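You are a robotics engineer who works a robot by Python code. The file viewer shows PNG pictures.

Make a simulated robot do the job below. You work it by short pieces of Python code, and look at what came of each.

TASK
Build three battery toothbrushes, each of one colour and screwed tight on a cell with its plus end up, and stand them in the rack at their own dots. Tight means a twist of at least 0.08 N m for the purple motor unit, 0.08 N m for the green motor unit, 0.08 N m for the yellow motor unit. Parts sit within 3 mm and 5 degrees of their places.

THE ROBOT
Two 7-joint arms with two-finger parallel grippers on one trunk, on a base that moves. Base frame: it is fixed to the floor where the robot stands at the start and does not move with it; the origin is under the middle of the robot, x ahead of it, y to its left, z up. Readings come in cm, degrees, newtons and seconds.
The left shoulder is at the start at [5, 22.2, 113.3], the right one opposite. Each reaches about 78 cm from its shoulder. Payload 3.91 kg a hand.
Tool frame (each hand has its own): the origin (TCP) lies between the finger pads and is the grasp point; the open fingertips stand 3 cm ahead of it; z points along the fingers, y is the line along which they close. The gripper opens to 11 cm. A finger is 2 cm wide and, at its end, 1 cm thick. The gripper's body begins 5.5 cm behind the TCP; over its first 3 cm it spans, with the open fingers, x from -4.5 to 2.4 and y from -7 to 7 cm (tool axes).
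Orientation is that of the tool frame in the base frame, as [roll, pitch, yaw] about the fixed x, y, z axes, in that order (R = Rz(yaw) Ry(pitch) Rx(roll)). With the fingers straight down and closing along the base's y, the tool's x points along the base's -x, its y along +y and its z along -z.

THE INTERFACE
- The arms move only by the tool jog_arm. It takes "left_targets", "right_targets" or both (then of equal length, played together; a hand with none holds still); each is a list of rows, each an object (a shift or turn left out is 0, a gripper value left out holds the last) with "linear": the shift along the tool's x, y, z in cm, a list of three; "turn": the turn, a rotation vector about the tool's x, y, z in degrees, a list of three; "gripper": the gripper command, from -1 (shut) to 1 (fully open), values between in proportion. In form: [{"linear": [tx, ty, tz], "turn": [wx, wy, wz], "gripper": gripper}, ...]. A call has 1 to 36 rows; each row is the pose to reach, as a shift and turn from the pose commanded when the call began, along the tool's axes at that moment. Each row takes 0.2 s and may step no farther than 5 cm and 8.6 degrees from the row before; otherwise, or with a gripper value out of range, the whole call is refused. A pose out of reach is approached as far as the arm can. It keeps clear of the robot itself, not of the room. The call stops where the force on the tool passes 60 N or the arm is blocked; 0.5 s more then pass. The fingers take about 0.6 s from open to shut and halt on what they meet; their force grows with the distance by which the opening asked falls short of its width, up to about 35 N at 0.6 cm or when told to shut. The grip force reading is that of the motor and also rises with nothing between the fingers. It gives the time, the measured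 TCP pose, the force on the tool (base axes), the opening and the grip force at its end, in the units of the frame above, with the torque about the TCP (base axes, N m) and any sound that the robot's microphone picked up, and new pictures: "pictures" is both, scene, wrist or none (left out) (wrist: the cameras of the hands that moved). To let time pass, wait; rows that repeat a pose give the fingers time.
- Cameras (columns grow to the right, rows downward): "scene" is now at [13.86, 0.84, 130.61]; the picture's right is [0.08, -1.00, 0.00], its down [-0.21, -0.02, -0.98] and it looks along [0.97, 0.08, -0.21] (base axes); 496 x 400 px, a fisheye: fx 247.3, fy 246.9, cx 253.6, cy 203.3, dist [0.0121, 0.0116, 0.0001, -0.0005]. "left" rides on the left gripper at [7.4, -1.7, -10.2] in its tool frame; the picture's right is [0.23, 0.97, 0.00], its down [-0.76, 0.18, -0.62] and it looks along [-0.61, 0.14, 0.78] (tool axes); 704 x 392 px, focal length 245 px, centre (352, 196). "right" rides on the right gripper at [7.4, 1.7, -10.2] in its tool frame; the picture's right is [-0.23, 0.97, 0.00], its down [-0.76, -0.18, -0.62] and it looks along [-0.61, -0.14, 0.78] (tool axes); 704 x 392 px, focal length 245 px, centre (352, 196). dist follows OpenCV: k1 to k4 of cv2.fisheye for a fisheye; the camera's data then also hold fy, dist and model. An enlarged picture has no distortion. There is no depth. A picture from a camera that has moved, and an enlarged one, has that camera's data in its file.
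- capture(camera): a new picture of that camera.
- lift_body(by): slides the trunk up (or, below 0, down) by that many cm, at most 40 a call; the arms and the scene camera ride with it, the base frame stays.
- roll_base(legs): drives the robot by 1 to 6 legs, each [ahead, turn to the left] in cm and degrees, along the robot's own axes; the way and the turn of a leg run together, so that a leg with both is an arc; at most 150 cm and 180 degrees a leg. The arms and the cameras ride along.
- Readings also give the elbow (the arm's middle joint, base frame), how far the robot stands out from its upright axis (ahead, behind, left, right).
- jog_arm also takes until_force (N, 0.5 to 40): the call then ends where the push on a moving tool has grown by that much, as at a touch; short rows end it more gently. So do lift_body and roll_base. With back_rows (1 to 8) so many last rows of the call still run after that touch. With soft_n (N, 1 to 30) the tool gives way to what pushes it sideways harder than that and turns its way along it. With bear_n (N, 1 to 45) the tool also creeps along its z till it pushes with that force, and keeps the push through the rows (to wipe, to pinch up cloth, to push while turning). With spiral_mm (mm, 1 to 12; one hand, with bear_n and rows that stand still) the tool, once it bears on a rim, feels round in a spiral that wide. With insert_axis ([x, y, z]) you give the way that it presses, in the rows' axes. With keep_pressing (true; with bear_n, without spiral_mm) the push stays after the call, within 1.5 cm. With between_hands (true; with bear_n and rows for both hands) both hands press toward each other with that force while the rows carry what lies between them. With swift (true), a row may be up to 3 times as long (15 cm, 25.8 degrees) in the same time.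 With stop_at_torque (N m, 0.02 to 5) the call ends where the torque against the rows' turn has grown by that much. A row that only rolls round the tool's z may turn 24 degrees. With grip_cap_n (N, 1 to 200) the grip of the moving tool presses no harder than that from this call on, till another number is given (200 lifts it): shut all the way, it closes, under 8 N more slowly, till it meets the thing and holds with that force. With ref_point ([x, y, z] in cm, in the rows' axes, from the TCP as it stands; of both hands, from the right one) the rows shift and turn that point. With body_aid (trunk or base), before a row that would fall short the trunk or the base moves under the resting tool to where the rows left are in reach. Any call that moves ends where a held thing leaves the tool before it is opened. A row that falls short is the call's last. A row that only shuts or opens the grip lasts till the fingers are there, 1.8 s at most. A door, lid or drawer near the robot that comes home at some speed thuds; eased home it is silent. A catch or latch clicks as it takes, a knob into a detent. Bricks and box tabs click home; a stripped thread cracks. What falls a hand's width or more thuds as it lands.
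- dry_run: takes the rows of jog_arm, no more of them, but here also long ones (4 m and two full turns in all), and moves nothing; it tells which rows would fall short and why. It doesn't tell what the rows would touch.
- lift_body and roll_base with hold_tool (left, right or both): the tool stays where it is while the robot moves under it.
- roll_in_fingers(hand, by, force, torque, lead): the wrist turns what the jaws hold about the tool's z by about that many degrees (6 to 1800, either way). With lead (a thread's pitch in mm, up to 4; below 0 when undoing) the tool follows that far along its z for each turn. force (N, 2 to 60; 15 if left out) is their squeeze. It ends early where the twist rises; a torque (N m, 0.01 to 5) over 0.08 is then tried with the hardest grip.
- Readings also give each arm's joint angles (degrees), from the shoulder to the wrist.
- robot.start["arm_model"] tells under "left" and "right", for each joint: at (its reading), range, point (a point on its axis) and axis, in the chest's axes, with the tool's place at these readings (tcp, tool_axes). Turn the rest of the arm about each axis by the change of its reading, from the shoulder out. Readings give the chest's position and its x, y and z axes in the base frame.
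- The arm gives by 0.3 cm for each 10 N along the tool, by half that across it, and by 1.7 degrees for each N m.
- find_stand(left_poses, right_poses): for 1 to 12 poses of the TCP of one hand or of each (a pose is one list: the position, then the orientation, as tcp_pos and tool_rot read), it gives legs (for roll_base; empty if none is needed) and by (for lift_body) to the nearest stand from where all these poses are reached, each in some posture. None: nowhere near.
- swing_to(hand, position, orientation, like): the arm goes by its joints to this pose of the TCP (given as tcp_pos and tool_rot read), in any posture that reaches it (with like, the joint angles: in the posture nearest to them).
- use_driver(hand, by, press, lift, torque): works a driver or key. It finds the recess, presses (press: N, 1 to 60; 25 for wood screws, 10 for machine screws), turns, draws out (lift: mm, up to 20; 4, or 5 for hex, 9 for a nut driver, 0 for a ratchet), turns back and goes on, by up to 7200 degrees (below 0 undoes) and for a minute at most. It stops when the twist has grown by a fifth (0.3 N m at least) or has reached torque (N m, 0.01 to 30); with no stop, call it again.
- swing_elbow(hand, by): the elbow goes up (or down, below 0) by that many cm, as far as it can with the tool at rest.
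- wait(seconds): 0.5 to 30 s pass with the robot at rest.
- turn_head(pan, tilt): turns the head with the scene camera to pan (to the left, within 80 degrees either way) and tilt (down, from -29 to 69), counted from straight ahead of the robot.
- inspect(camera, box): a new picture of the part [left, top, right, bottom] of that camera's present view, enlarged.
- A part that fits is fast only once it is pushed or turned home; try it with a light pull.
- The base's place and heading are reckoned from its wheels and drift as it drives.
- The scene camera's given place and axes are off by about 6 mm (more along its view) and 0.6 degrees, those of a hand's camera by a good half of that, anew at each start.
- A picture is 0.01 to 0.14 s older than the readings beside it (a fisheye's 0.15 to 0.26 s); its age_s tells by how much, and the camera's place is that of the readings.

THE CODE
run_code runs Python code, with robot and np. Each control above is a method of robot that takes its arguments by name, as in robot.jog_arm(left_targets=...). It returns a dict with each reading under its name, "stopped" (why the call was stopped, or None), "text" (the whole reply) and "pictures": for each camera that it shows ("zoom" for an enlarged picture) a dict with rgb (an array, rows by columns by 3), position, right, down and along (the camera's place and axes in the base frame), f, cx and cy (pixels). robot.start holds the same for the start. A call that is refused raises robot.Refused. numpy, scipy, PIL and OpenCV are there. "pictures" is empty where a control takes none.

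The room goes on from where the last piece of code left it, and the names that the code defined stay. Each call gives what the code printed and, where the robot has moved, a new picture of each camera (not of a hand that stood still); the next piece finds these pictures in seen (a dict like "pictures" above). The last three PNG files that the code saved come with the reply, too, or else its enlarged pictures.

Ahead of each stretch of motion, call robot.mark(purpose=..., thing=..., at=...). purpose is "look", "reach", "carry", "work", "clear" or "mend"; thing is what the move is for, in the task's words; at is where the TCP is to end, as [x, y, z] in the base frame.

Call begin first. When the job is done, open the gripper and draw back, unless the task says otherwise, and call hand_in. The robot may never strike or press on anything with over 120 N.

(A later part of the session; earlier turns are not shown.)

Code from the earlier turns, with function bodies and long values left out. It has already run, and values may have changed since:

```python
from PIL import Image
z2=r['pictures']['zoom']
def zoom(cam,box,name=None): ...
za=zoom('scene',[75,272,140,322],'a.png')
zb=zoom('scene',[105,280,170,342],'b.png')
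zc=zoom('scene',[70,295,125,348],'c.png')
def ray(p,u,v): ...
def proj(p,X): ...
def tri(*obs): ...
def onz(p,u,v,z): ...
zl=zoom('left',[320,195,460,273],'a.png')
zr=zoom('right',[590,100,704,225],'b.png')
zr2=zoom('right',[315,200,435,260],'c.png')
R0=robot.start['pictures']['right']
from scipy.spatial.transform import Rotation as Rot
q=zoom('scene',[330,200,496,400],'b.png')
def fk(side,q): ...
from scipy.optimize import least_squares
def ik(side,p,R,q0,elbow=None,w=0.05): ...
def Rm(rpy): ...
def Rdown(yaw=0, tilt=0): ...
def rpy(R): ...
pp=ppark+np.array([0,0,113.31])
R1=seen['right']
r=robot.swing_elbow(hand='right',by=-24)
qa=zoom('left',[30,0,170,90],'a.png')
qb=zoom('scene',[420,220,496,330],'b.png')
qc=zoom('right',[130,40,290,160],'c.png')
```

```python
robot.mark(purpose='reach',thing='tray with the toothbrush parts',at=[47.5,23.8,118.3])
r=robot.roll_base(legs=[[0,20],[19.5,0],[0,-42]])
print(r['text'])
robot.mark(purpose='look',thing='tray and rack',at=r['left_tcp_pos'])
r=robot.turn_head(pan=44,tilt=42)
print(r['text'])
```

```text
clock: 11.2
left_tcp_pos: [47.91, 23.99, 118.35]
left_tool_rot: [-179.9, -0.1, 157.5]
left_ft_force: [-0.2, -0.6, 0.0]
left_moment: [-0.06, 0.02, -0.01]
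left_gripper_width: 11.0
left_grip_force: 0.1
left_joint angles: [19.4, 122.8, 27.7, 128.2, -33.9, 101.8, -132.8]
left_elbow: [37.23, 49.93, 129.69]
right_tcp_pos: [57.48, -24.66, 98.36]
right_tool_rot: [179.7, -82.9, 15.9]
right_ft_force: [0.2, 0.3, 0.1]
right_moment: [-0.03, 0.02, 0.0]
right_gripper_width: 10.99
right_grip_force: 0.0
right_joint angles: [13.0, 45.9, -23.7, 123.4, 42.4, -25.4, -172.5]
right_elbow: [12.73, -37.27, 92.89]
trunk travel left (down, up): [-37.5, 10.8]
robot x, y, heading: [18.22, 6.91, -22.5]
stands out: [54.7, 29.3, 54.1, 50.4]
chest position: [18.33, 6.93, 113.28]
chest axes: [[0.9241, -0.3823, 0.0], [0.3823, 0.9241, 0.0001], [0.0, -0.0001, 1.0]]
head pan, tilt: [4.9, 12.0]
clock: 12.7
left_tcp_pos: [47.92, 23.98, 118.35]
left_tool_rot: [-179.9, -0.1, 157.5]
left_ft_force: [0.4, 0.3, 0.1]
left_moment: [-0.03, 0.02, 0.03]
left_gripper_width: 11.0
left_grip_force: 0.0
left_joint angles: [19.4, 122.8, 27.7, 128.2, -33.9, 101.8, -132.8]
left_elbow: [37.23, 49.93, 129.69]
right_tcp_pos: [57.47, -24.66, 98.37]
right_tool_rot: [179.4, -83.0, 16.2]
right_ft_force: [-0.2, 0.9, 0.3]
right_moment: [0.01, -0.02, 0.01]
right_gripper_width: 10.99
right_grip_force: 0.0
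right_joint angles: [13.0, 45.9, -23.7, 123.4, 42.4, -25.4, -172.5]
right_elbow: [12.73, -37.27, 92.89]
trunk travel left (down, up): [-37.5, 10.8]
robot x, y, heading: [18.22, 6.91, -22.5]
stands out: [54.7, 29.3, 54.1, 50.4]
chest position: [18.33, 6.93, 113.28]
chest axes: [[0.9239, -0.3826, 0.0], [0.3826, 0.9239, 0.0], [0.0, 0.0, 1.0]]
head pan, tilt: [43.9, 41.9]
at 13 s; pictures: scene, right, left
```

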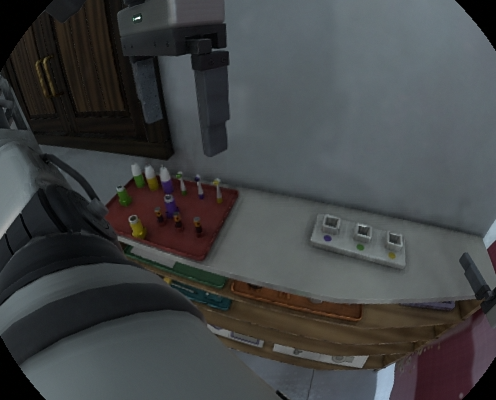

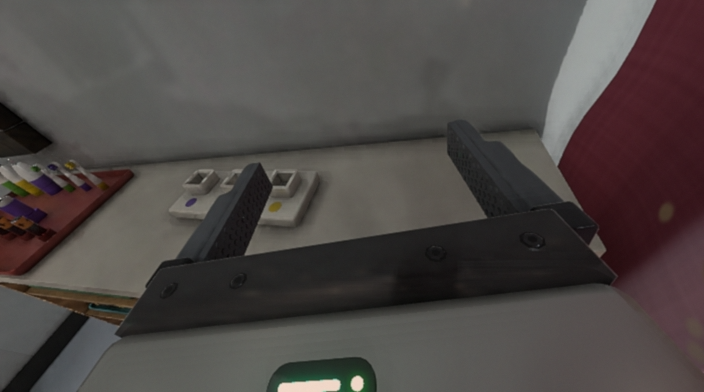

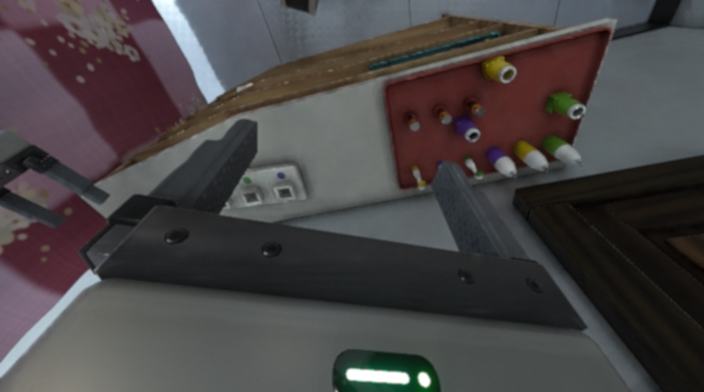

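```python
import cv2, pickle
last=r
def big(cam,box,scale=6):
    """stitch enlarged pictures into one pinhole picture of the box (hand cameras)"""
    l,t,rr,b=box
    p=None
    W,H=704/scale,392/scale
    out=np.zeros((int(round((b-t)*scale)),int(round((rr-l)*scale)),3),np.float32);cnt=np.zeros(out.shape[:2],np.float32)
    nx=int(np.ceil((rr-l)/(W-4)));ny=int(np.ceil((b-t)/(H-4)))
    f0=244.6
    F=f0*scale;CX=(352-l)*scale;CY=(196-t)*scale
    for i in range(nx):
        for j in range(ny):
            x0=min(max(l-2+i*(W-4),0),704-W);y0=min(max(t-2+j*(H-4),0),392-H)
            z=zoom(cam,[x0,y0,x0+W,y0+H]);p=z
            s=F/z['f']
            M=np.array([[s,0,CX-s*z['cx']+0.5*s-0.5],[0,s,CY-s*z['cy']+0.5*s-0.5]])
            w=cv2.warpAffine(z['rgb'].astype(np.float32),M,out.shape[1::-1],flags=cv2.INTER_LINEAR)
            m=cv2.warpAffine(np.ones(z['rgb'].shape[:2],np.float32),M,out.shape[1::-1],flags=cv2.INTER_LINEAR)
            out+=w;cnt+=m
    q={k:v for k,v in p.items() if k!='rgb'}
    q.update(rgb=(out/np.maximum(cnt,1e-3)[...,None]).clip(0,255).astype(np.uint8),f=F,cx=CX,cy=CY,cam=cam)
    return q
def show(p,name,gain=1.0,box=None,up=1,pts=None,grid=0):
    im=p['rgb'].astype(np.float32)
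    im=(255*np.clip(im*gain/255,0,1)).astype(np.uint8)
    x0=y0=0
    if box is not None:
        x0,y0=int(box[0]),int(box[1]);im=im[y0:int(box[3]),x0:int(box[2])]
    if up!=1: im=cv2.resize(im,None,fx=up,fy=up,interpolation=cv2.INTER_CUBIC)
    im=np.ascontiguousarray(im)
    if pts is not None:
        for u,v in pts:
            cv2.circle(im,(int(round(((u-x0)*up-0.5)*16)),int(round(((v-y0)*up-0.5)*16))),16,(0,255,255),-1,cv2.LINE_AA,4)
    Image.fromarray(im).save(name)
TL=big('left',[385,45,595,195]);show(TL,'a.png',1.3)
TR=big('right',[0,145,135,250]);show(TR,'b.png',1.5)
TS=zoom('scene',[108,155,192,245]);TS['cam']='scene';show(TS,'c.png',1.3,up=2)
print({k:v for k,v in TL.items() if k!='rgb'});print({k:v for k,v in TS.items() if k!='rgb'})
```

```text
{'position': array([ 40.48,  25.43, 128.44]), 'right': array([ 0.1634,  0.9866, -0.0019]), 'down': array([ 0.7733, -0.1269,  0.6212]), 'along': array([ 0.6126, -0.1029, -0.7836]), 'f': 1467.6, 'cx': -198, 'cy': 906, 'age_s': 0.123, 'cam': 'left'}
{'position': array([ 30.26,   8.67, 125.58]), 'right': array([ 0.3651, -0.931 ,  0.    ]), 'down': array([-0.6221, -0.2439, -0.7439]), 'along': array([ 0.6926,  0.2716, -0.6682]), 'f': 1184.9, 'cx': 796.9, 'cy': 266.5, 'age_s': 0.216, 'cam': 'scene'}
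at 13 s; pictures: a.png, b.png, c.png
```

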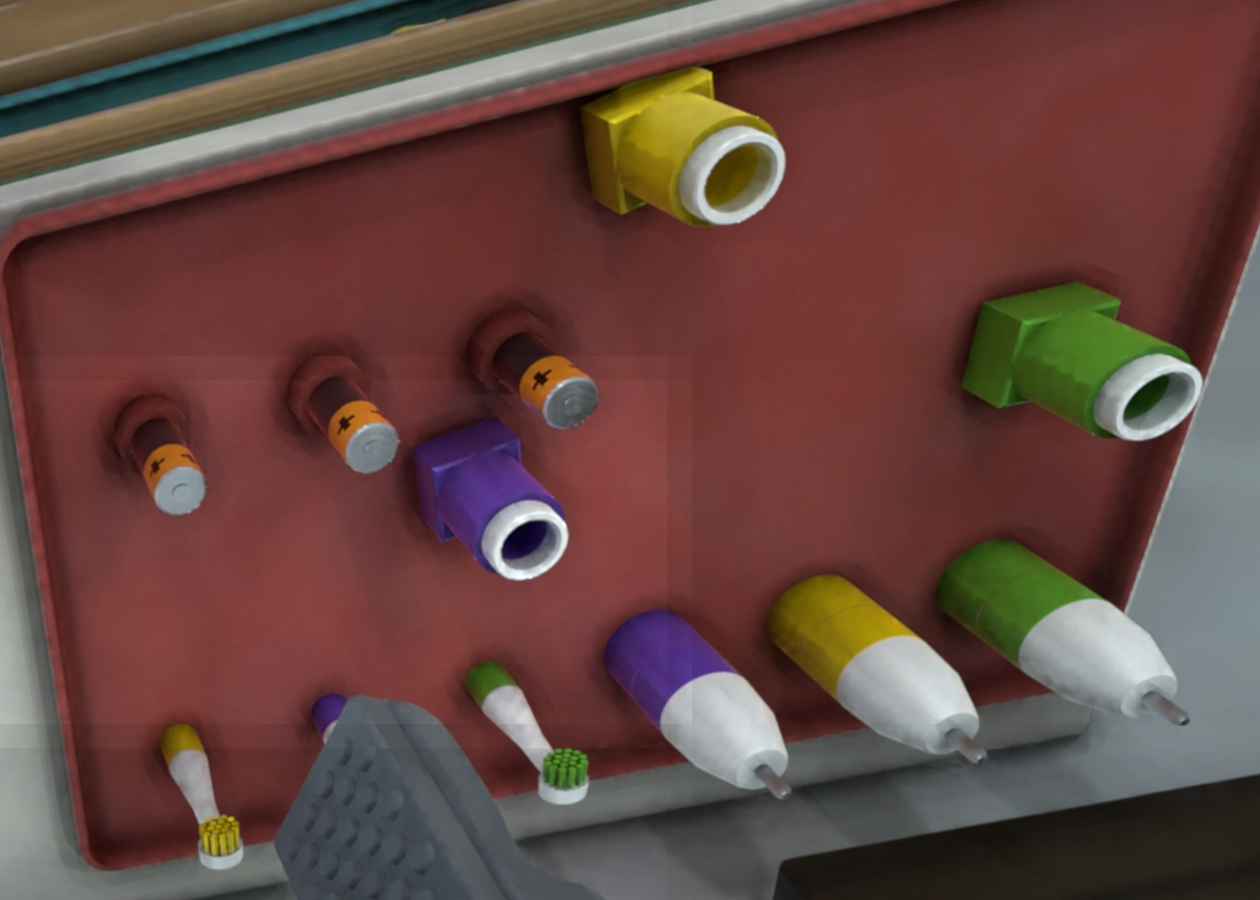

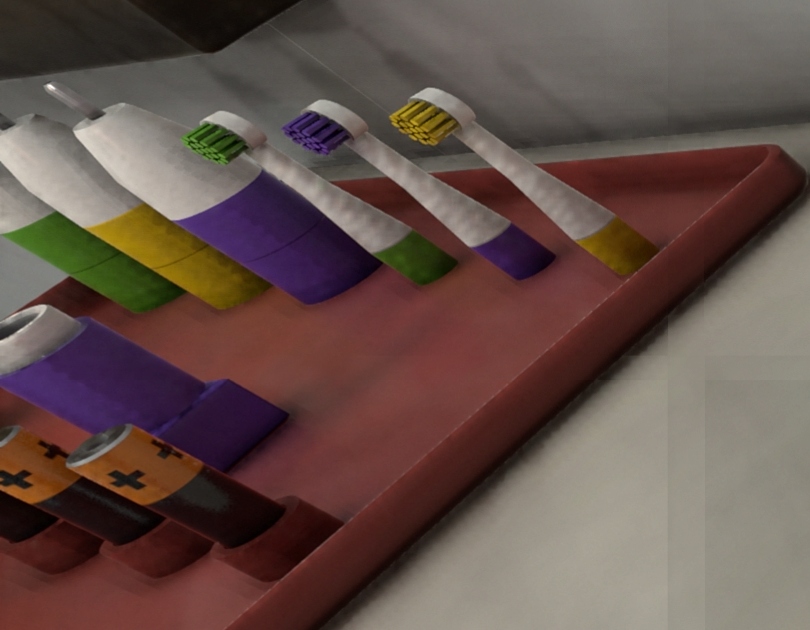

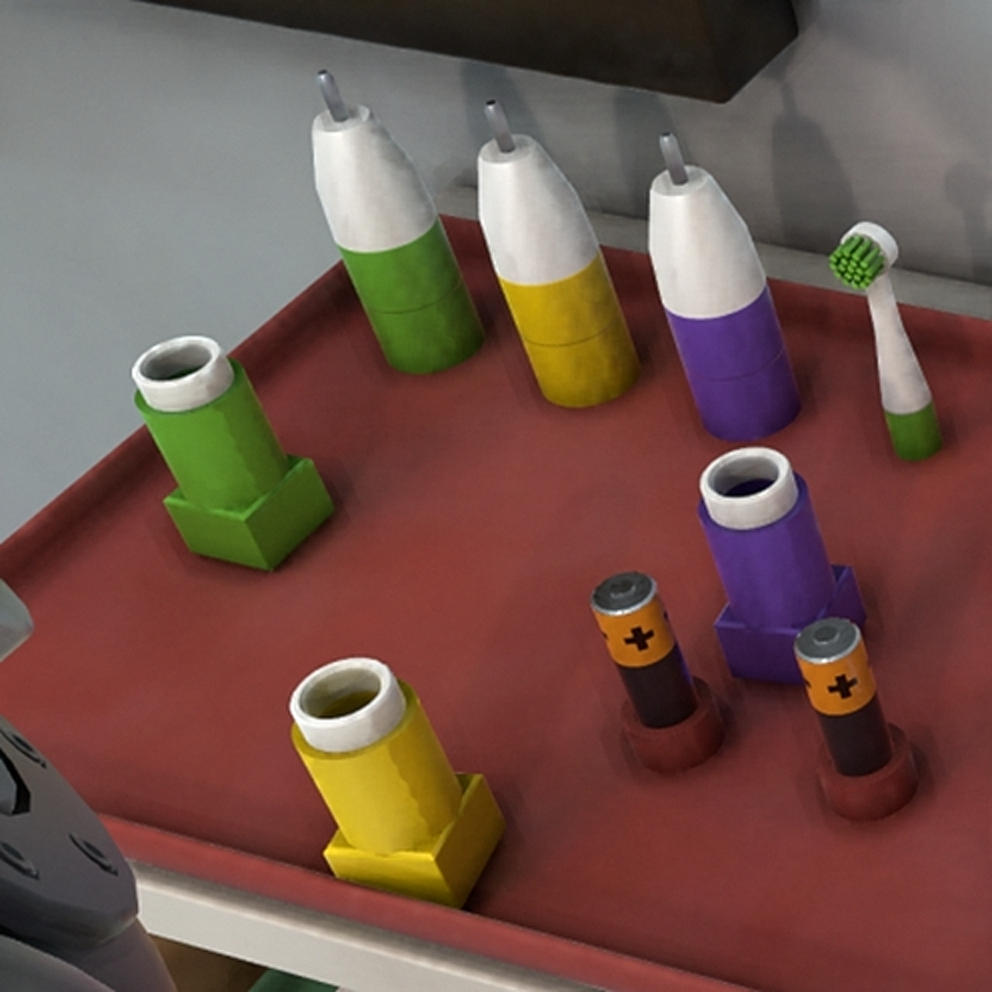

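```python
KL=big('left',[215,155,315,215]);show(KL,'a.png',1.2,up=2)
KR=big('right',[160,160,325,232]);show(KR,'b.png',1.5)
KS=zoom('scene',[308,195,408,285]);KS['cam']='scene';show(KS,'c.png',1.2,up=2)
TS2=zoom('scene',[150,165,235,250]);TS2['cam']='scene';show(TS2,'d.png',1.3,up=2)
P0=last
```

```text
at 13 s; pictures: b.png, c.png, d.png
```

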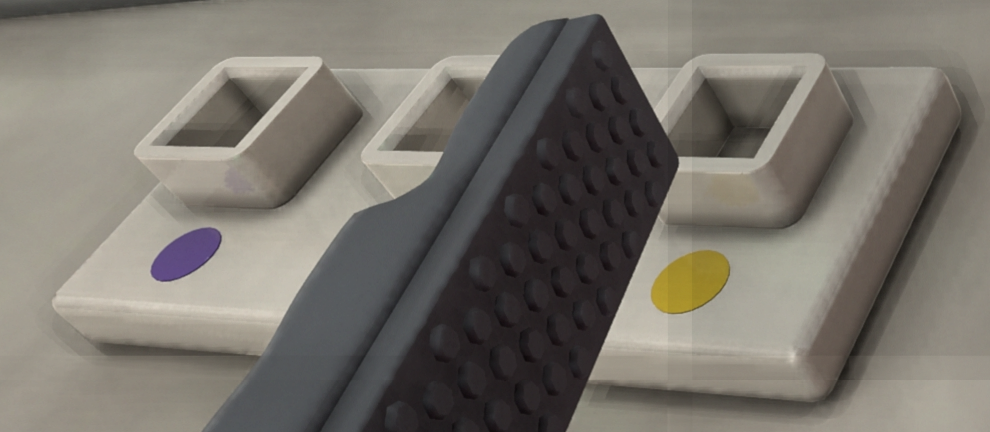

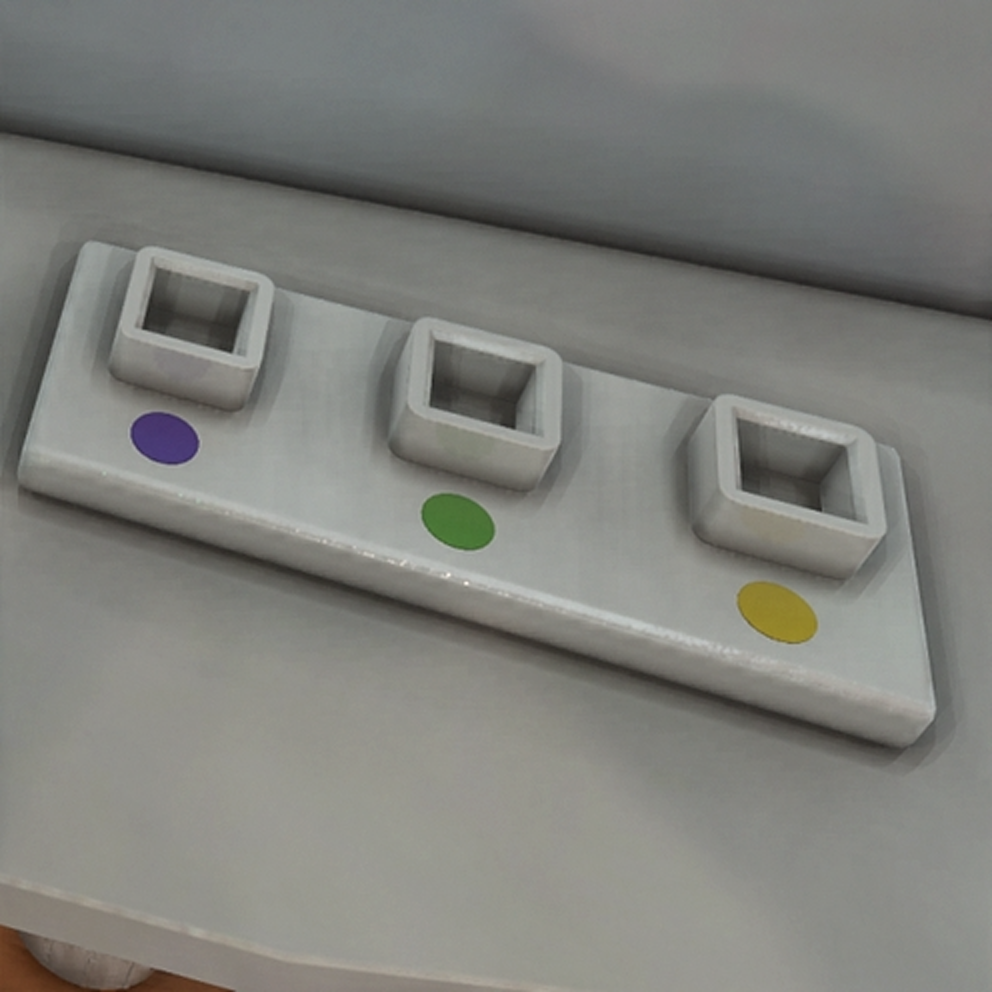

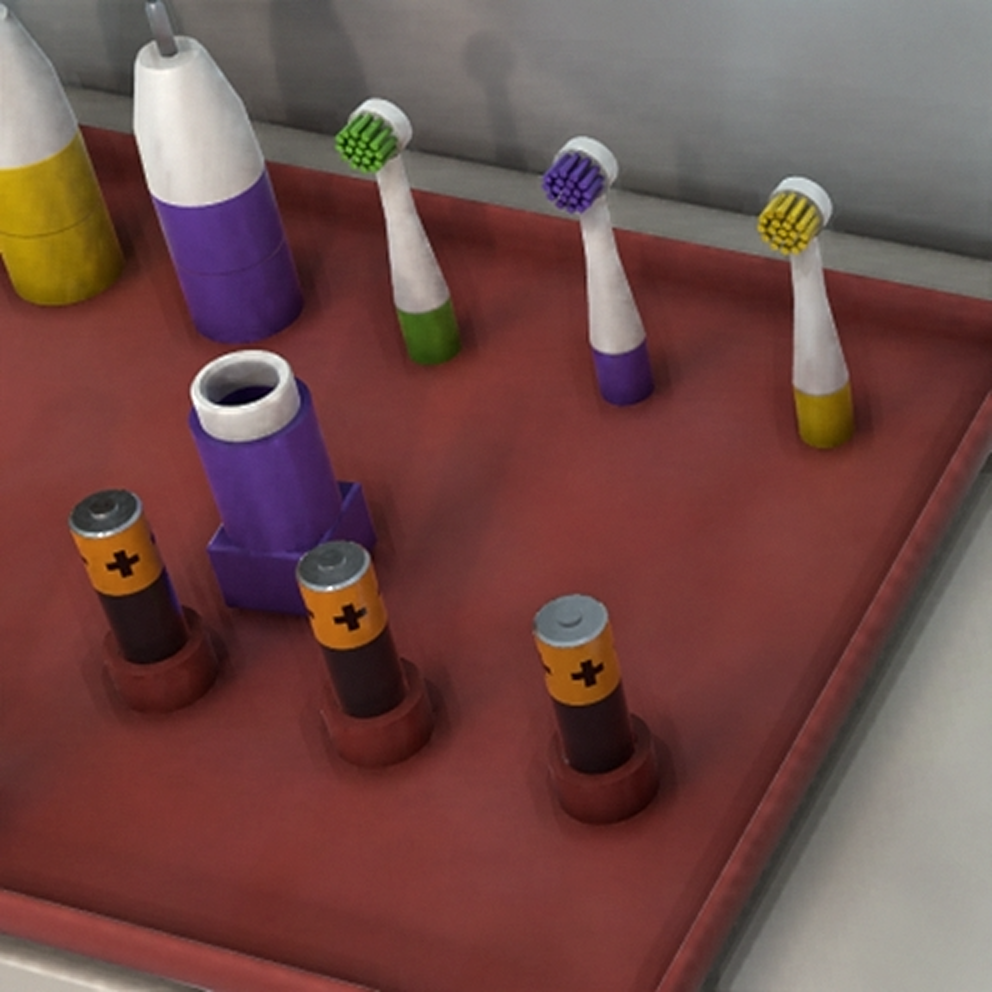

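View /workdir/runs/start0/a.png

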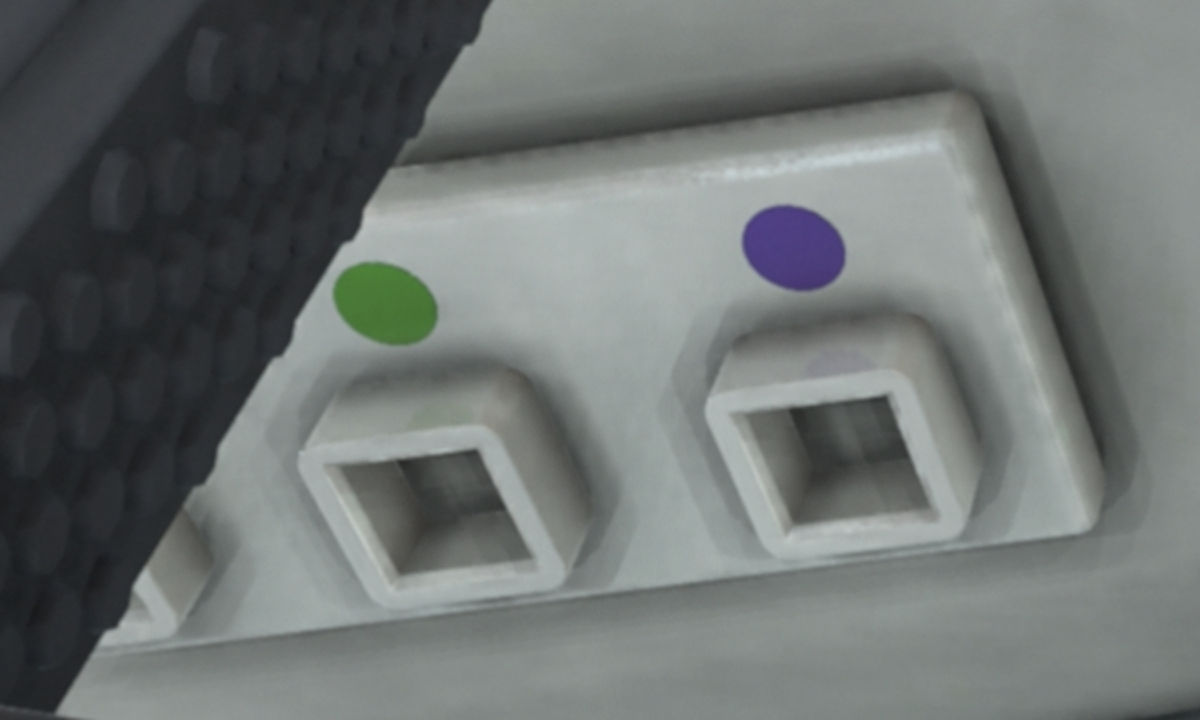

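```python
F1=big('left',[140,110,270,225]);F2=big('left',[420,150,550,275])
def tool2base(r,X,side='left'):
    return np.array(r[side+'_tcp_pos'])+Rm(r[side+'_tool_rot'])@np.array(X,float)
show(F1,'a.png',1.6,pts=[proj(F1,tool2base(P0,[x,y,z])) for x in(-1,1) for y in(-5.5,-6.5) for z in (3,0)])
show(F2,'b.png',1.6,pts=[proj(F2,tool2base(P0,[x,y,z])) for x in(-1,1) for y in(5.5,6.5) for z in (3,0)])
OBS=[]
def add(p,s=1.0,sig=1.5,**kw):
    for k,(u,v) in kw.items(): OBS.append((p,u/s,v/s,k,sig/s))
add(TL,Hy=(739,176),Hg=(1156,397),Hp=(528,540),c1=(572,403),c2=(373,448),c3=(181,492),Mp=(786,795),My=(981,758),Mg=(1185,721))
add(TS,2,2,Hg=(178,360),Hy=(340,690),Hp=(746,473),c1=(623,590),c2=(828,636),Mg=(323,73),My=(491,103),Mp=(667,135))
add(TS2,2,2,Hp=(242,378),c1=(104,508),c2=(334,560),c3=(569,618))
add(TR,1,2,c3=(99,443),Mp=(49,87))
add(KS,2,1.5,dp=(165,438),dg=(458,521),dy=(777,612))
add(KL,2,1.5,dp=(794,248),dg=(386,303))
add(KR,1,1,dp=(186,254),dy=(690,282))
add(KS,2,3,pFL=(134,328),pFR=(246,356),pBR=(259,285),pBL=(153,254),gFL=(424,405),gFR=(545,437),gBR=(546,361),gBL=(431,332),yFL=(734,490),yFR=(869,524),yBR=(859,441),yBL=(733,409))
add(KL,2,3,pFL=(897,392),pFR=(727,413),pBR=(779,539),pBL=(944,520),gFL=(485,448),gFR=(323,465),gBR=(390,592),gBL=(543,571))
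add(KR,1,2,pFL=(160,145),pFR=(236,147),pBR=(309,67),pBL=(230,68),yFR=(755,158),yBR=(811,66),yBL=(701,66))
CAL={c:np.zeros(6) for c in('left','right','scene')}
def corr(p,cal=None):
    c=(cal or CAL)[p['cam']]
    A=np.array([p['right'],p['down'],p['along']],float).T
    U,_,V=np.linalg.svd(A);A=U@V
    q=dict(p);q['position']=np.array(p['position'])+A@c[:3]
    B=A@Rot.from_rotvec(np.radians(c[3:])).as_matrix()
    q['right'],q['down'],q['along']=B.T
    return q
PTS={}
EXTRA=[]
def bundle(verbose=True):
    global CAL,PTS
    ids=sorted({o[3] for o in OBS if sum(1 for k in OBS if k[3]==o[3] and k[0] is not o[0])>0})
    ob=[o for o in OBS if o[3] in ids]
    pics=list({id(o[0]):o[0] for o in ob}.values())
    X0=[PTS[i] if i in PTS else tri(*[(corr(o[0]),o[1],o[2]) for o in ob if o[3]==i])[0] for i in ids]
    cams=['left','right','scene']
    sg={'left':[.25]*3+[.3]*3,'right':[.25]*3+[.3]*3,'scene':[.45,.45,.8,.5,.5,.5]}
    def un(x): return {c:x[6*i:6*i+6] for i,c in enumerate(cams)},{k:x[18+3*i:21+3*i] for i,k in enumerate(ids)}
    def f(x):
        cal,X=un(x);cp={id(p):corr(p,cal) for p in pics}
        e=[(proj(cp[id(p)],X[k])-[u,v])/s for p,u,v,k,s in ob]
        e+=[cal[c]/sg[c] for c in cams]
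        for g in EXTRA: e.append(np.atleast_1d(g(cal,X)))
        return np.concatenate(e)
    s=least_squares(f,np.concatenate([CAL[c] for c in cams]+X0),loss='soft_l1',f_scale=2)
    CAL,PTS=un(s.x)
    C=np.linalg.inv(s.jac.T@s.jac);sd=np.sqrt(np.diag(C))
    if verbose:
        print('rms',np.sqrt(np.mean(s.fun**2)).round(2))
        for i,c in enumerate(cams): print(c,CAL[c].round(2),sd[6*i:6*i+6].round(2))
        for i,k in enumerate(ids): print(k,PTS[k].round(2),sd[18+3*i:21+3*i].round(2))
        for j,o in enumerate(ob):
            if np.hypot(*s.fun[2*j:2*j+2])>2.5: print('outlier',o[0]['cam'],o[3],(s.fun[2*j:2*j+2]*o[4]).round(1))
EXTRA.append(lambda cal,X:np.array([X['Hy'][2]-X['Hg'][2],X['Hy'][2]-X['Hp'][2],X['c1'][2]-X['c2'][2],X['c1'][2]-X['c3'][2],X['Mp'][2]-X['My'][2],X['Mp'][2]-X['Mg'][2],X['dp'][2]-X['dg'][2],X['dp'][2]-X['dy'][2]])/0.02)
EXTRA.append(lambda cal,X:np.array([X[k][2]-X['pFL'][2] for k in X if len(k)==3 and k[1:] in('FL','FR','BR','BL') and k!='pFL'])/0.02)
bundle()
```

```text
rms 0.51
left [-0.12  0.1   0.01 -0.07 -0.07  0.12] [0.24 0.21 0.22 0.24 0.2  0.19]
right [-0.    0.05  0.1  -0.14 -0.13 -0.12] [0.25 0.21 0.22 0.26 0.22 0.18]
scene [-0.42 -0.02 -0.82 -0.22  0.03  0.13] [0.24 0.25 0.22 0.26 0.22 0.16]
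Hg [59.42 57.47 90.66] [0.33 0.55 0.35]
Hp [60.9  42.05 90.66] [0.31 0.4  0.35]
Hy [52.12 45.7  90.66] [0.27 0.42 0.35]
Mg [67.69 59.29 93.64] [0.39 0.6  0.35]
Mp [68.47 49.06 93.64] [0.37 0.48 0.35]
My [68.06 54.16 93.64] [0.39 0.54 0.35]
c1 [57.53 43.15 89.61] [0.29 0.4  0.33]
c2 [57.94 38.01 89.61] [0.28 0.36 0.33]
c3 [58.3  32.89 89.61] [0.28 0.32 0.33]
dg [65.96 -1.46 86.07] [0.28 0.21 0.31]
dp [66.02  6.03 86.07] [0.28 0.21 0.31]
dy [65.88 -8.96 86.07] [0.28 0.2  0.31]
gBL [70.93 -0.09 87.78] [0.3  0.22 0.31]
gBR [70.94 -3.03 87.78] [0.3  0.22 0.31]
gFL [ 6.811e+01 -1.000e-02  8.778e+01] [0.29 0.21 0.31]
gFR [68.03 -2.98 87.78] [0.29 0.21 0.31]
pBL [71.07  7.42 87.77] [0.3  0.22 0.31]
pBR [70.95  4.45 87.79] [0.3  0.22 0.31]
pFL [68.18  7.46 87.78] [0.29 0.22 0.31]
pFR [68.07  4.52 87.79] [0.28 0.22 0.31]
yBL [70.9  -7.58 87.78] [0.31 0.21 0.31]
yBR [ 70.87 -10.53  87.78] [0.31 0.21 0.31]
yFR [ 67.96 -10.45  87.78] [0.29 0.21 0.31]
outlier right pFL [-5.1 -1.2]
at 13 s; pictures: a.png, b.png
```

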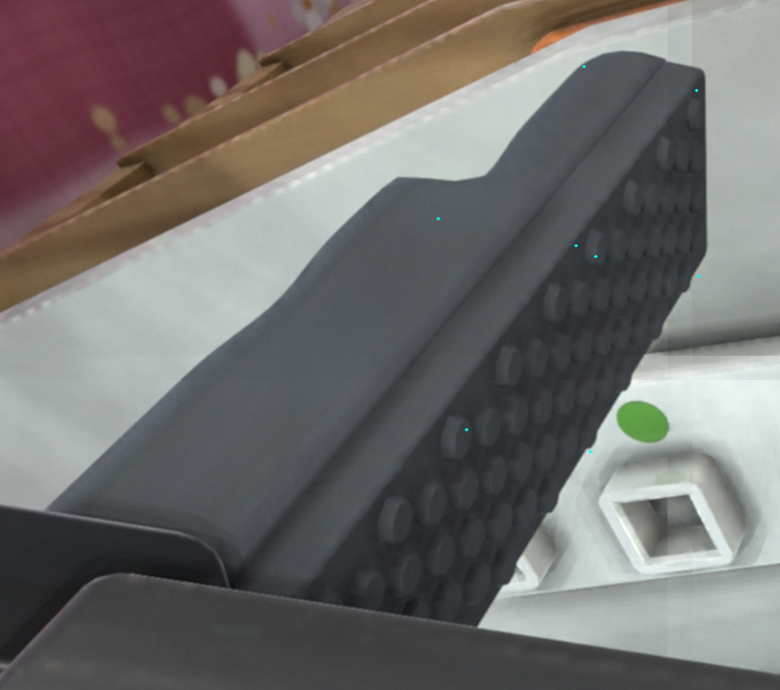

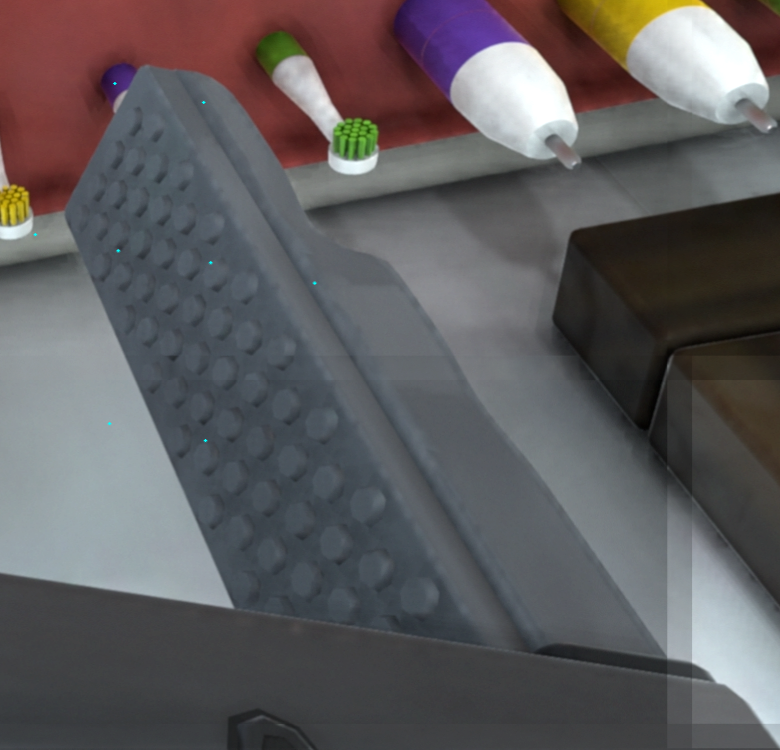

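```python
FING=[(F1,705,72,[1,-1]),(F1,706,253,[-1,-1]),(F2,146,66,[1,1]),(F2,66,214,[-1,1])]
def toolray(p,u,v,r,cal=None):
    o,d=ray(corr(p,cal),u,v);R=Rm(r['left_tool_rot']);return R.T@(o-np.array(r['left_tcp_pos'])),R.T@d
def fing(cal,X):
    Q=[]
    for p,u,v,s in FING:
        o,d=toolray(p,u,v,P0,cal);Q.append(o+d*(3.0-o[2])/d[2])
    Q=np.array(Q)
    return np.array([Q[:,0].mean()/0.06,Q[:,1].mean()/0.02,((Q[2:,1].mean()-Q[:2,1].mean())/2-5.5)/0.08,(Q[2:,0].mean()-Q[:2,0].mean())/0.04,(Q[[0,2],1].mean()-Q[[1,3],1].mean())/0.04])
print(fing(CAL,None))
EXTRA.append(fing)
add(F2,1,3,cab=(573,231));add(TS,2,4,cab=(724,101));add(TR,1,4,cab=(212,52))
add(TL,1,2.5,yf1=(584,109),yf2=(711,69),yf3=(621,188),gf1=(1019,322),gf2=(1119,301),pf1=(436,470),pf2=(519,441))
add(TS,2,3,yf1=(432,855),yf2=(325,850),yf3=(481,774),gf1=(245,516),gf2=(164,498),gf3=(311,459),pf2=(716,624),pf3=(851,566))
add(TS2,2,3,pf2=(209,547),pf3=(359,483),pf1=(318,553))
add(TR,1,3,pf3=(225,379),pf3b=(290,413));add(TS2,2,3,pf3b=(376,538))
add(TL,1,3,gf1b=(1000,408),yf3b=(619,214));add(TS,2,3,gf3b=(333,509),yf3b=(505,829),gf1b=(272,570))
OBS=[o for o in OBS if not(o[3]=='pFL' and o[0] is KR)]
bundle();print(fing(CAL,None))
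```

```text
[1.91656891 2.56641616 1.2128232  0.68637878 0.24499312]
rms 1.68
left [-0.18  0.17  0.18 -0.   -0.12  0.14] [0.06 0.08 0.16 0.22 0.19 0.13]
right [-0.02  0.08  0.13 -0.08 -0.07 -0.11] [0.25 0.18 0.2  0.24 0.2  0.15]
scene [-0.67  0.27 -0.71  0.09  0.39  0.09] [0.18 0.2  0.17 0.23 0.2  0.13]
Hg [59.53 57.3  90.6 ] [0.2  0.33 0.29]
Hp [60.99 41.92 90.6 ] [0.2  0.2  0.28]
Hy [52.22 45.56 90.6 ] [0.16 0.22 0.28]
Mg [67.74 59.05 93.62] [0.27 0.38 0.29]
Mp [68.51 48.86 93.63] [0.26 0.28 0.29]
My [68.11 53.94 93.63] [0.26 0.33 0.29]
c1 [57.6  42.99 89.59] [0.17 0.2  0.26]
c2 [58.   37.87 89.59] [0.17 0.16 0.26]
c3 [58.35 32.77 89.59] [0.17 0.13 0.26]
cab [72.45 50.52 91.96] [0.3  0.32 0.31]
dg [65.96 -1.5  86.08] [0.19 0.15 0.25]
dp [66.03  5.96 86.08] [0.19 0.12 0.25]
dy [65.88 -9.   86.08] [0.2  0.17 0.25]
gBL [70.91 -0.13 87.82] [0.22 0.15 0.25]
gBR [70.91 -3.07 87.82] [0.22 0.16 0.25]
gFL [ 6.809e+01 -4.000e-02  8.782e+01] [0.2  0.15 0.24]
gFR [68.   -3.01 87.82] [0.2  0.16 0.24]
gf1 [58.52 55.98 86.84] [0.25 0.41 0.42]
gf1b [65.21 63.7  76.78] [1.57 1.69 1.94]
gf2 [58.47 58.63 86.64] [0.26 0.45 0.43]
pBL [71.06  7.34 87.81] [0.21 0.13 0.24]
pBR [70.94  4.37 87.82] [0.21 0.14 0.24]
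pFL [68.11  7.46 87.82] [0.2  0.13 0.24]
pFR [68.06  4.45 87.82] [0.19 0.13 0.24]
pf1 [60.33 40.67 86.68] [0.25 0.24 0.37]
pf2 [59.86 43.08 86.46] [0.23 0.25 0.35]
pf3 [62.53 41.07 86.7 ] [0.22 0.23 0.31]
pf3b [62.63 41.14 84.92] [0.22 0.24 0.32]
yBL [70.87 -7.64 87.82] [0.23 0.17 0.24]
yBR [ 70.83 -10.59  87.82] [0.23 0.18 0.25]
yFR [ 67.92 -10.51  87.82] [0.21 0.18 0.24]
yf1 [50.77 42.87 88.07] [0.18 0.23 0.35]
yf2 [50.79 46.45 86.65] [0.18 0.27 0.36]
yf3 [53.14 44.3  87.45] [0.25 0.28 0.43]
yf3b [55.1  46.67 82.67] [0.24 0.31 0.43]
outlier left yf3 [-2.6  5.8]
outlier scene yf3 [-6.8  1.3]
outlier left gf1b [  4.4 -18.6]
outlier scene gf1b [32.6 -1.4]
[ 7.22106685e-02 -6.16394605e-04  7.17260379e-01  5.68086065e-01
  2.91237157e-01]
at 13 s; pictures: none, as the robot has not moved
```

```python
OBS=[o for o in OBS if not(o[3].startswith('yf') or o[3] in('gf1b',))]
bundle()
cTL,cTS,cTS2,cTR=corr(TL),corr(TS),corr(TS2),corr(TR)
zf=86.62
for n,p,s,pts in [('y',cTL,1,[(584,109),(711,69),(611,124)]),('y',cTS,2,[(325,850),(432,855),(481,774)]),('g',cTL,1,[(1019,322),(1119,301)]),('g',cTS,2,[(164,498),(245,516),(311,459)]),('p',cTL,1,[(436,470),(519,441)]),('p',cTS2,2,[(209,547),(318,553),(359,483)])]:
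    Q=np.array([onz(p,u/s,v/s,zf) for u,v in pts]);d=np.diff(Q,axis=0)
    print(n,Q[:,:2].tolist(),np.hypot(d[:,0],d[:,1]).round(2),(np.degrees(np.arctan2(d[:,1],d[:,0]))%90).round(1))
def circ(c,r,z,n=48): 
    t=np.linspace(0,2*np.pi,n+1);return np.c_[c[0]+r*np.cos(t),c[1]+r*np.sin(t),np.full(n+1,z)]
def sq(c,a,z,yaw):
    t=np.radians(yaw+45+90*np.arange(5));return np.c_[c[0]+a/2**.5*np.cos(t),c[1]+a/2**.5*np.sin(t),np.full(5,z)]
def overlay(p,curves,name,gain=1.3,up=2,box=None,margin=40,cal=True):
    q=corr(p) if cal else p
    U=[np.array([proj(q,X) for X in c]) for c in curves]
    if box is None:
        A=np.vstack(U);box=[max(0,A[:,0].min()-margin),max(0,A[:,1].min()-margin),A[:,0].max()+margin,A[:,1].max()+margin]
    x0,y0=int(box[0]),int(box[1])
    im=np.clip(p['rgb'][y0:int(box[3]),x0:int(box[2])].astype(np.float32)*gain,0,255).astype(np.uint8)
    im=np.ascontiguousarray(cv2.resize(im,None,fx=up,fy=up,interpolation=cv2.INTER_CUBIC))
    for u in U:
        cv2.polylines(im,[np.round((((u-[x0,y0])*up)-0.5)*16).astype(np.int32)],False,(0,255,255),1,cv2.LINE_AA,4)
    if name: Image.fromarray(im).save(name)
    return im
zT=84.75
def handle(c,yaw,zb):
    return [circ(c,1.1,zb+5.85),circ(c,0.78,zb+5.85),circ(c,1.25,zb+5.05),sq(c,2.6,zb+1.85,yaw),sq(c,2.6,zb,yaw)]
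def motor(c,zb): return [circ(c,1.42,zb),circ(c,1.42,zb+2),circ(c,1.42,zb+3.8),circ(c,1.35,zb+6),circ(c,0.65,zb+7.6),circ(c,0.17,zb+8.87)]
def cell(c,zb): return [circ(c,0.7,zb+4.75),circ(c,1.1,zb+1.0),circ(c,1.1,zb)]
cv=handle(PTS['Hy'],21,zT)+handle(PTS['Hg'],1,zT)+handle(PTS['Hp'],12,zT)+sum([motor(PTS[k],zT) for k in('Mg','My','Mp')],[])+sum([cell(PTS[k],zT) for k in('c1','c2','c3')],[])
overlay(TL,cv,'a.png',up=1.3);overlay(TS,cv,'b.png',up=3)
```

```text
rms 0.42
left [-0.17  0.14  0.17 -0.11 -0.14  0.17] [0.06 0.08 0.16 0.22 0.19 0.13]
right [-0.    0.03  0.16 -0.08 -0.03 -0.12] [0.25 0.18 0.2  0.24 0.2  0.14]
scene [-0.43  0.06 -0.68 -0.11  0.21  0.13] [0.17 0.2  0.17 0.23 0.2  0.13]
Hg [59.59 57.3  90.6 ] [0.2  0.34 0.29]
Hp [61.05 41.91 90.61] [0.2  0.21 0.29]
Hy [52.28 45.55 90.6 ] [0.16 0.22 0.29]
Mg [67.84 59.09 93.59] [0.27 0.38 0.29]
Mp [68.6  48.89 93.59] [0.26 0.28 0.29]
My [68.2  53.98 93.59] [0.26 0.33 0.29]
c1 [57.67 42.99 89.57] [0.17 0.2  0.27]
c2 [58.07 37.86 89.58] [0.17 0.16 0.27]
c3 [58.43 32.75 89.57] [0.17 0.13 0.27]
cab [72.55 50.55 91.93] [0.3  0.32 0.31]
dg [66.02 -1.54 86.09] [0.19 0.15 0.25]
dp [66.09  5.92 86.09] [0.19 0.12 0.25]
dy [65.94 -9.02 86.08] [0.2  0.17 0.25]
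gBL [70.96 -0.17 87.82] [0.22 0.15 0.25]
gBR [70.97 -3.1  87.82] [0.22 0.16 0.25]
gFL [ 6.815e+01 -8.000e-02  8.782e+01] [0.2  0.15 0.25]
gFR [68.06 -3.04 87.82] [0.2  0.16 0.25]
gf1 [58.56 55.96 86.86] [0.26 0.42 0.42]
gf2 [58.5  58.6  86.67] [0.26 0.46 0.44]
pBL [71.12  7.3  87.81] [0.21 0.13 0.25]
pBR [71.    4.34 87.83] [0.21 0.14 0.25]
pFL [68.17  7.43 87.82] [0.2  0.13 0.24]
pFR [68.12  4.42 87.83] [0.19 0.13 0.24]
pf1 [60.41 40.68 86.63] [0.24 0.24 0.37]
pf2 [59.93 43.09 86.43] [0.23 0.25 0.36]
pf3 [62.61 41.08 86.66] [0.22 0.23 0.31]
pf3b [62.71 41.15 84.88] [0.22 0.24 0.32]
yBL [70.93 -7.66 87.82] [0.22 0.17 0.25]
yBR [ 70.9  -10.61  87.82] [0.23 0.18 0.25]
yFR [ 67.99 -10.53  87.82] [0.21 0.18 0.25]
y [[51.23, 43.48], [50.83, 46.46], [51.7, 44.21]] [3.01 2.41] [ 7.6 21.1]
y [[50.88, 46.46], [51.6, 44.21], [53.87, 44.84]] [2.36 2.36] [17.7 15.5]
g [[58.69, 56.14], [58.55, 58.64]] [2.5] [3.2]
g [[58.51, 58.69], [58.71, 56.27], [61.05, 56.35]] [2.43 2.34] [4.7 2. ]
p [[60.37, 40.7], [59.87, 42.99]] [2.34] [12.3]
p [[59.78, 42.94], [60.47, 40.67], [62.64, 41.12]] [2.37 2.22] [16.9 11.7]
at 13 s; pictures: a.png, b.png
```

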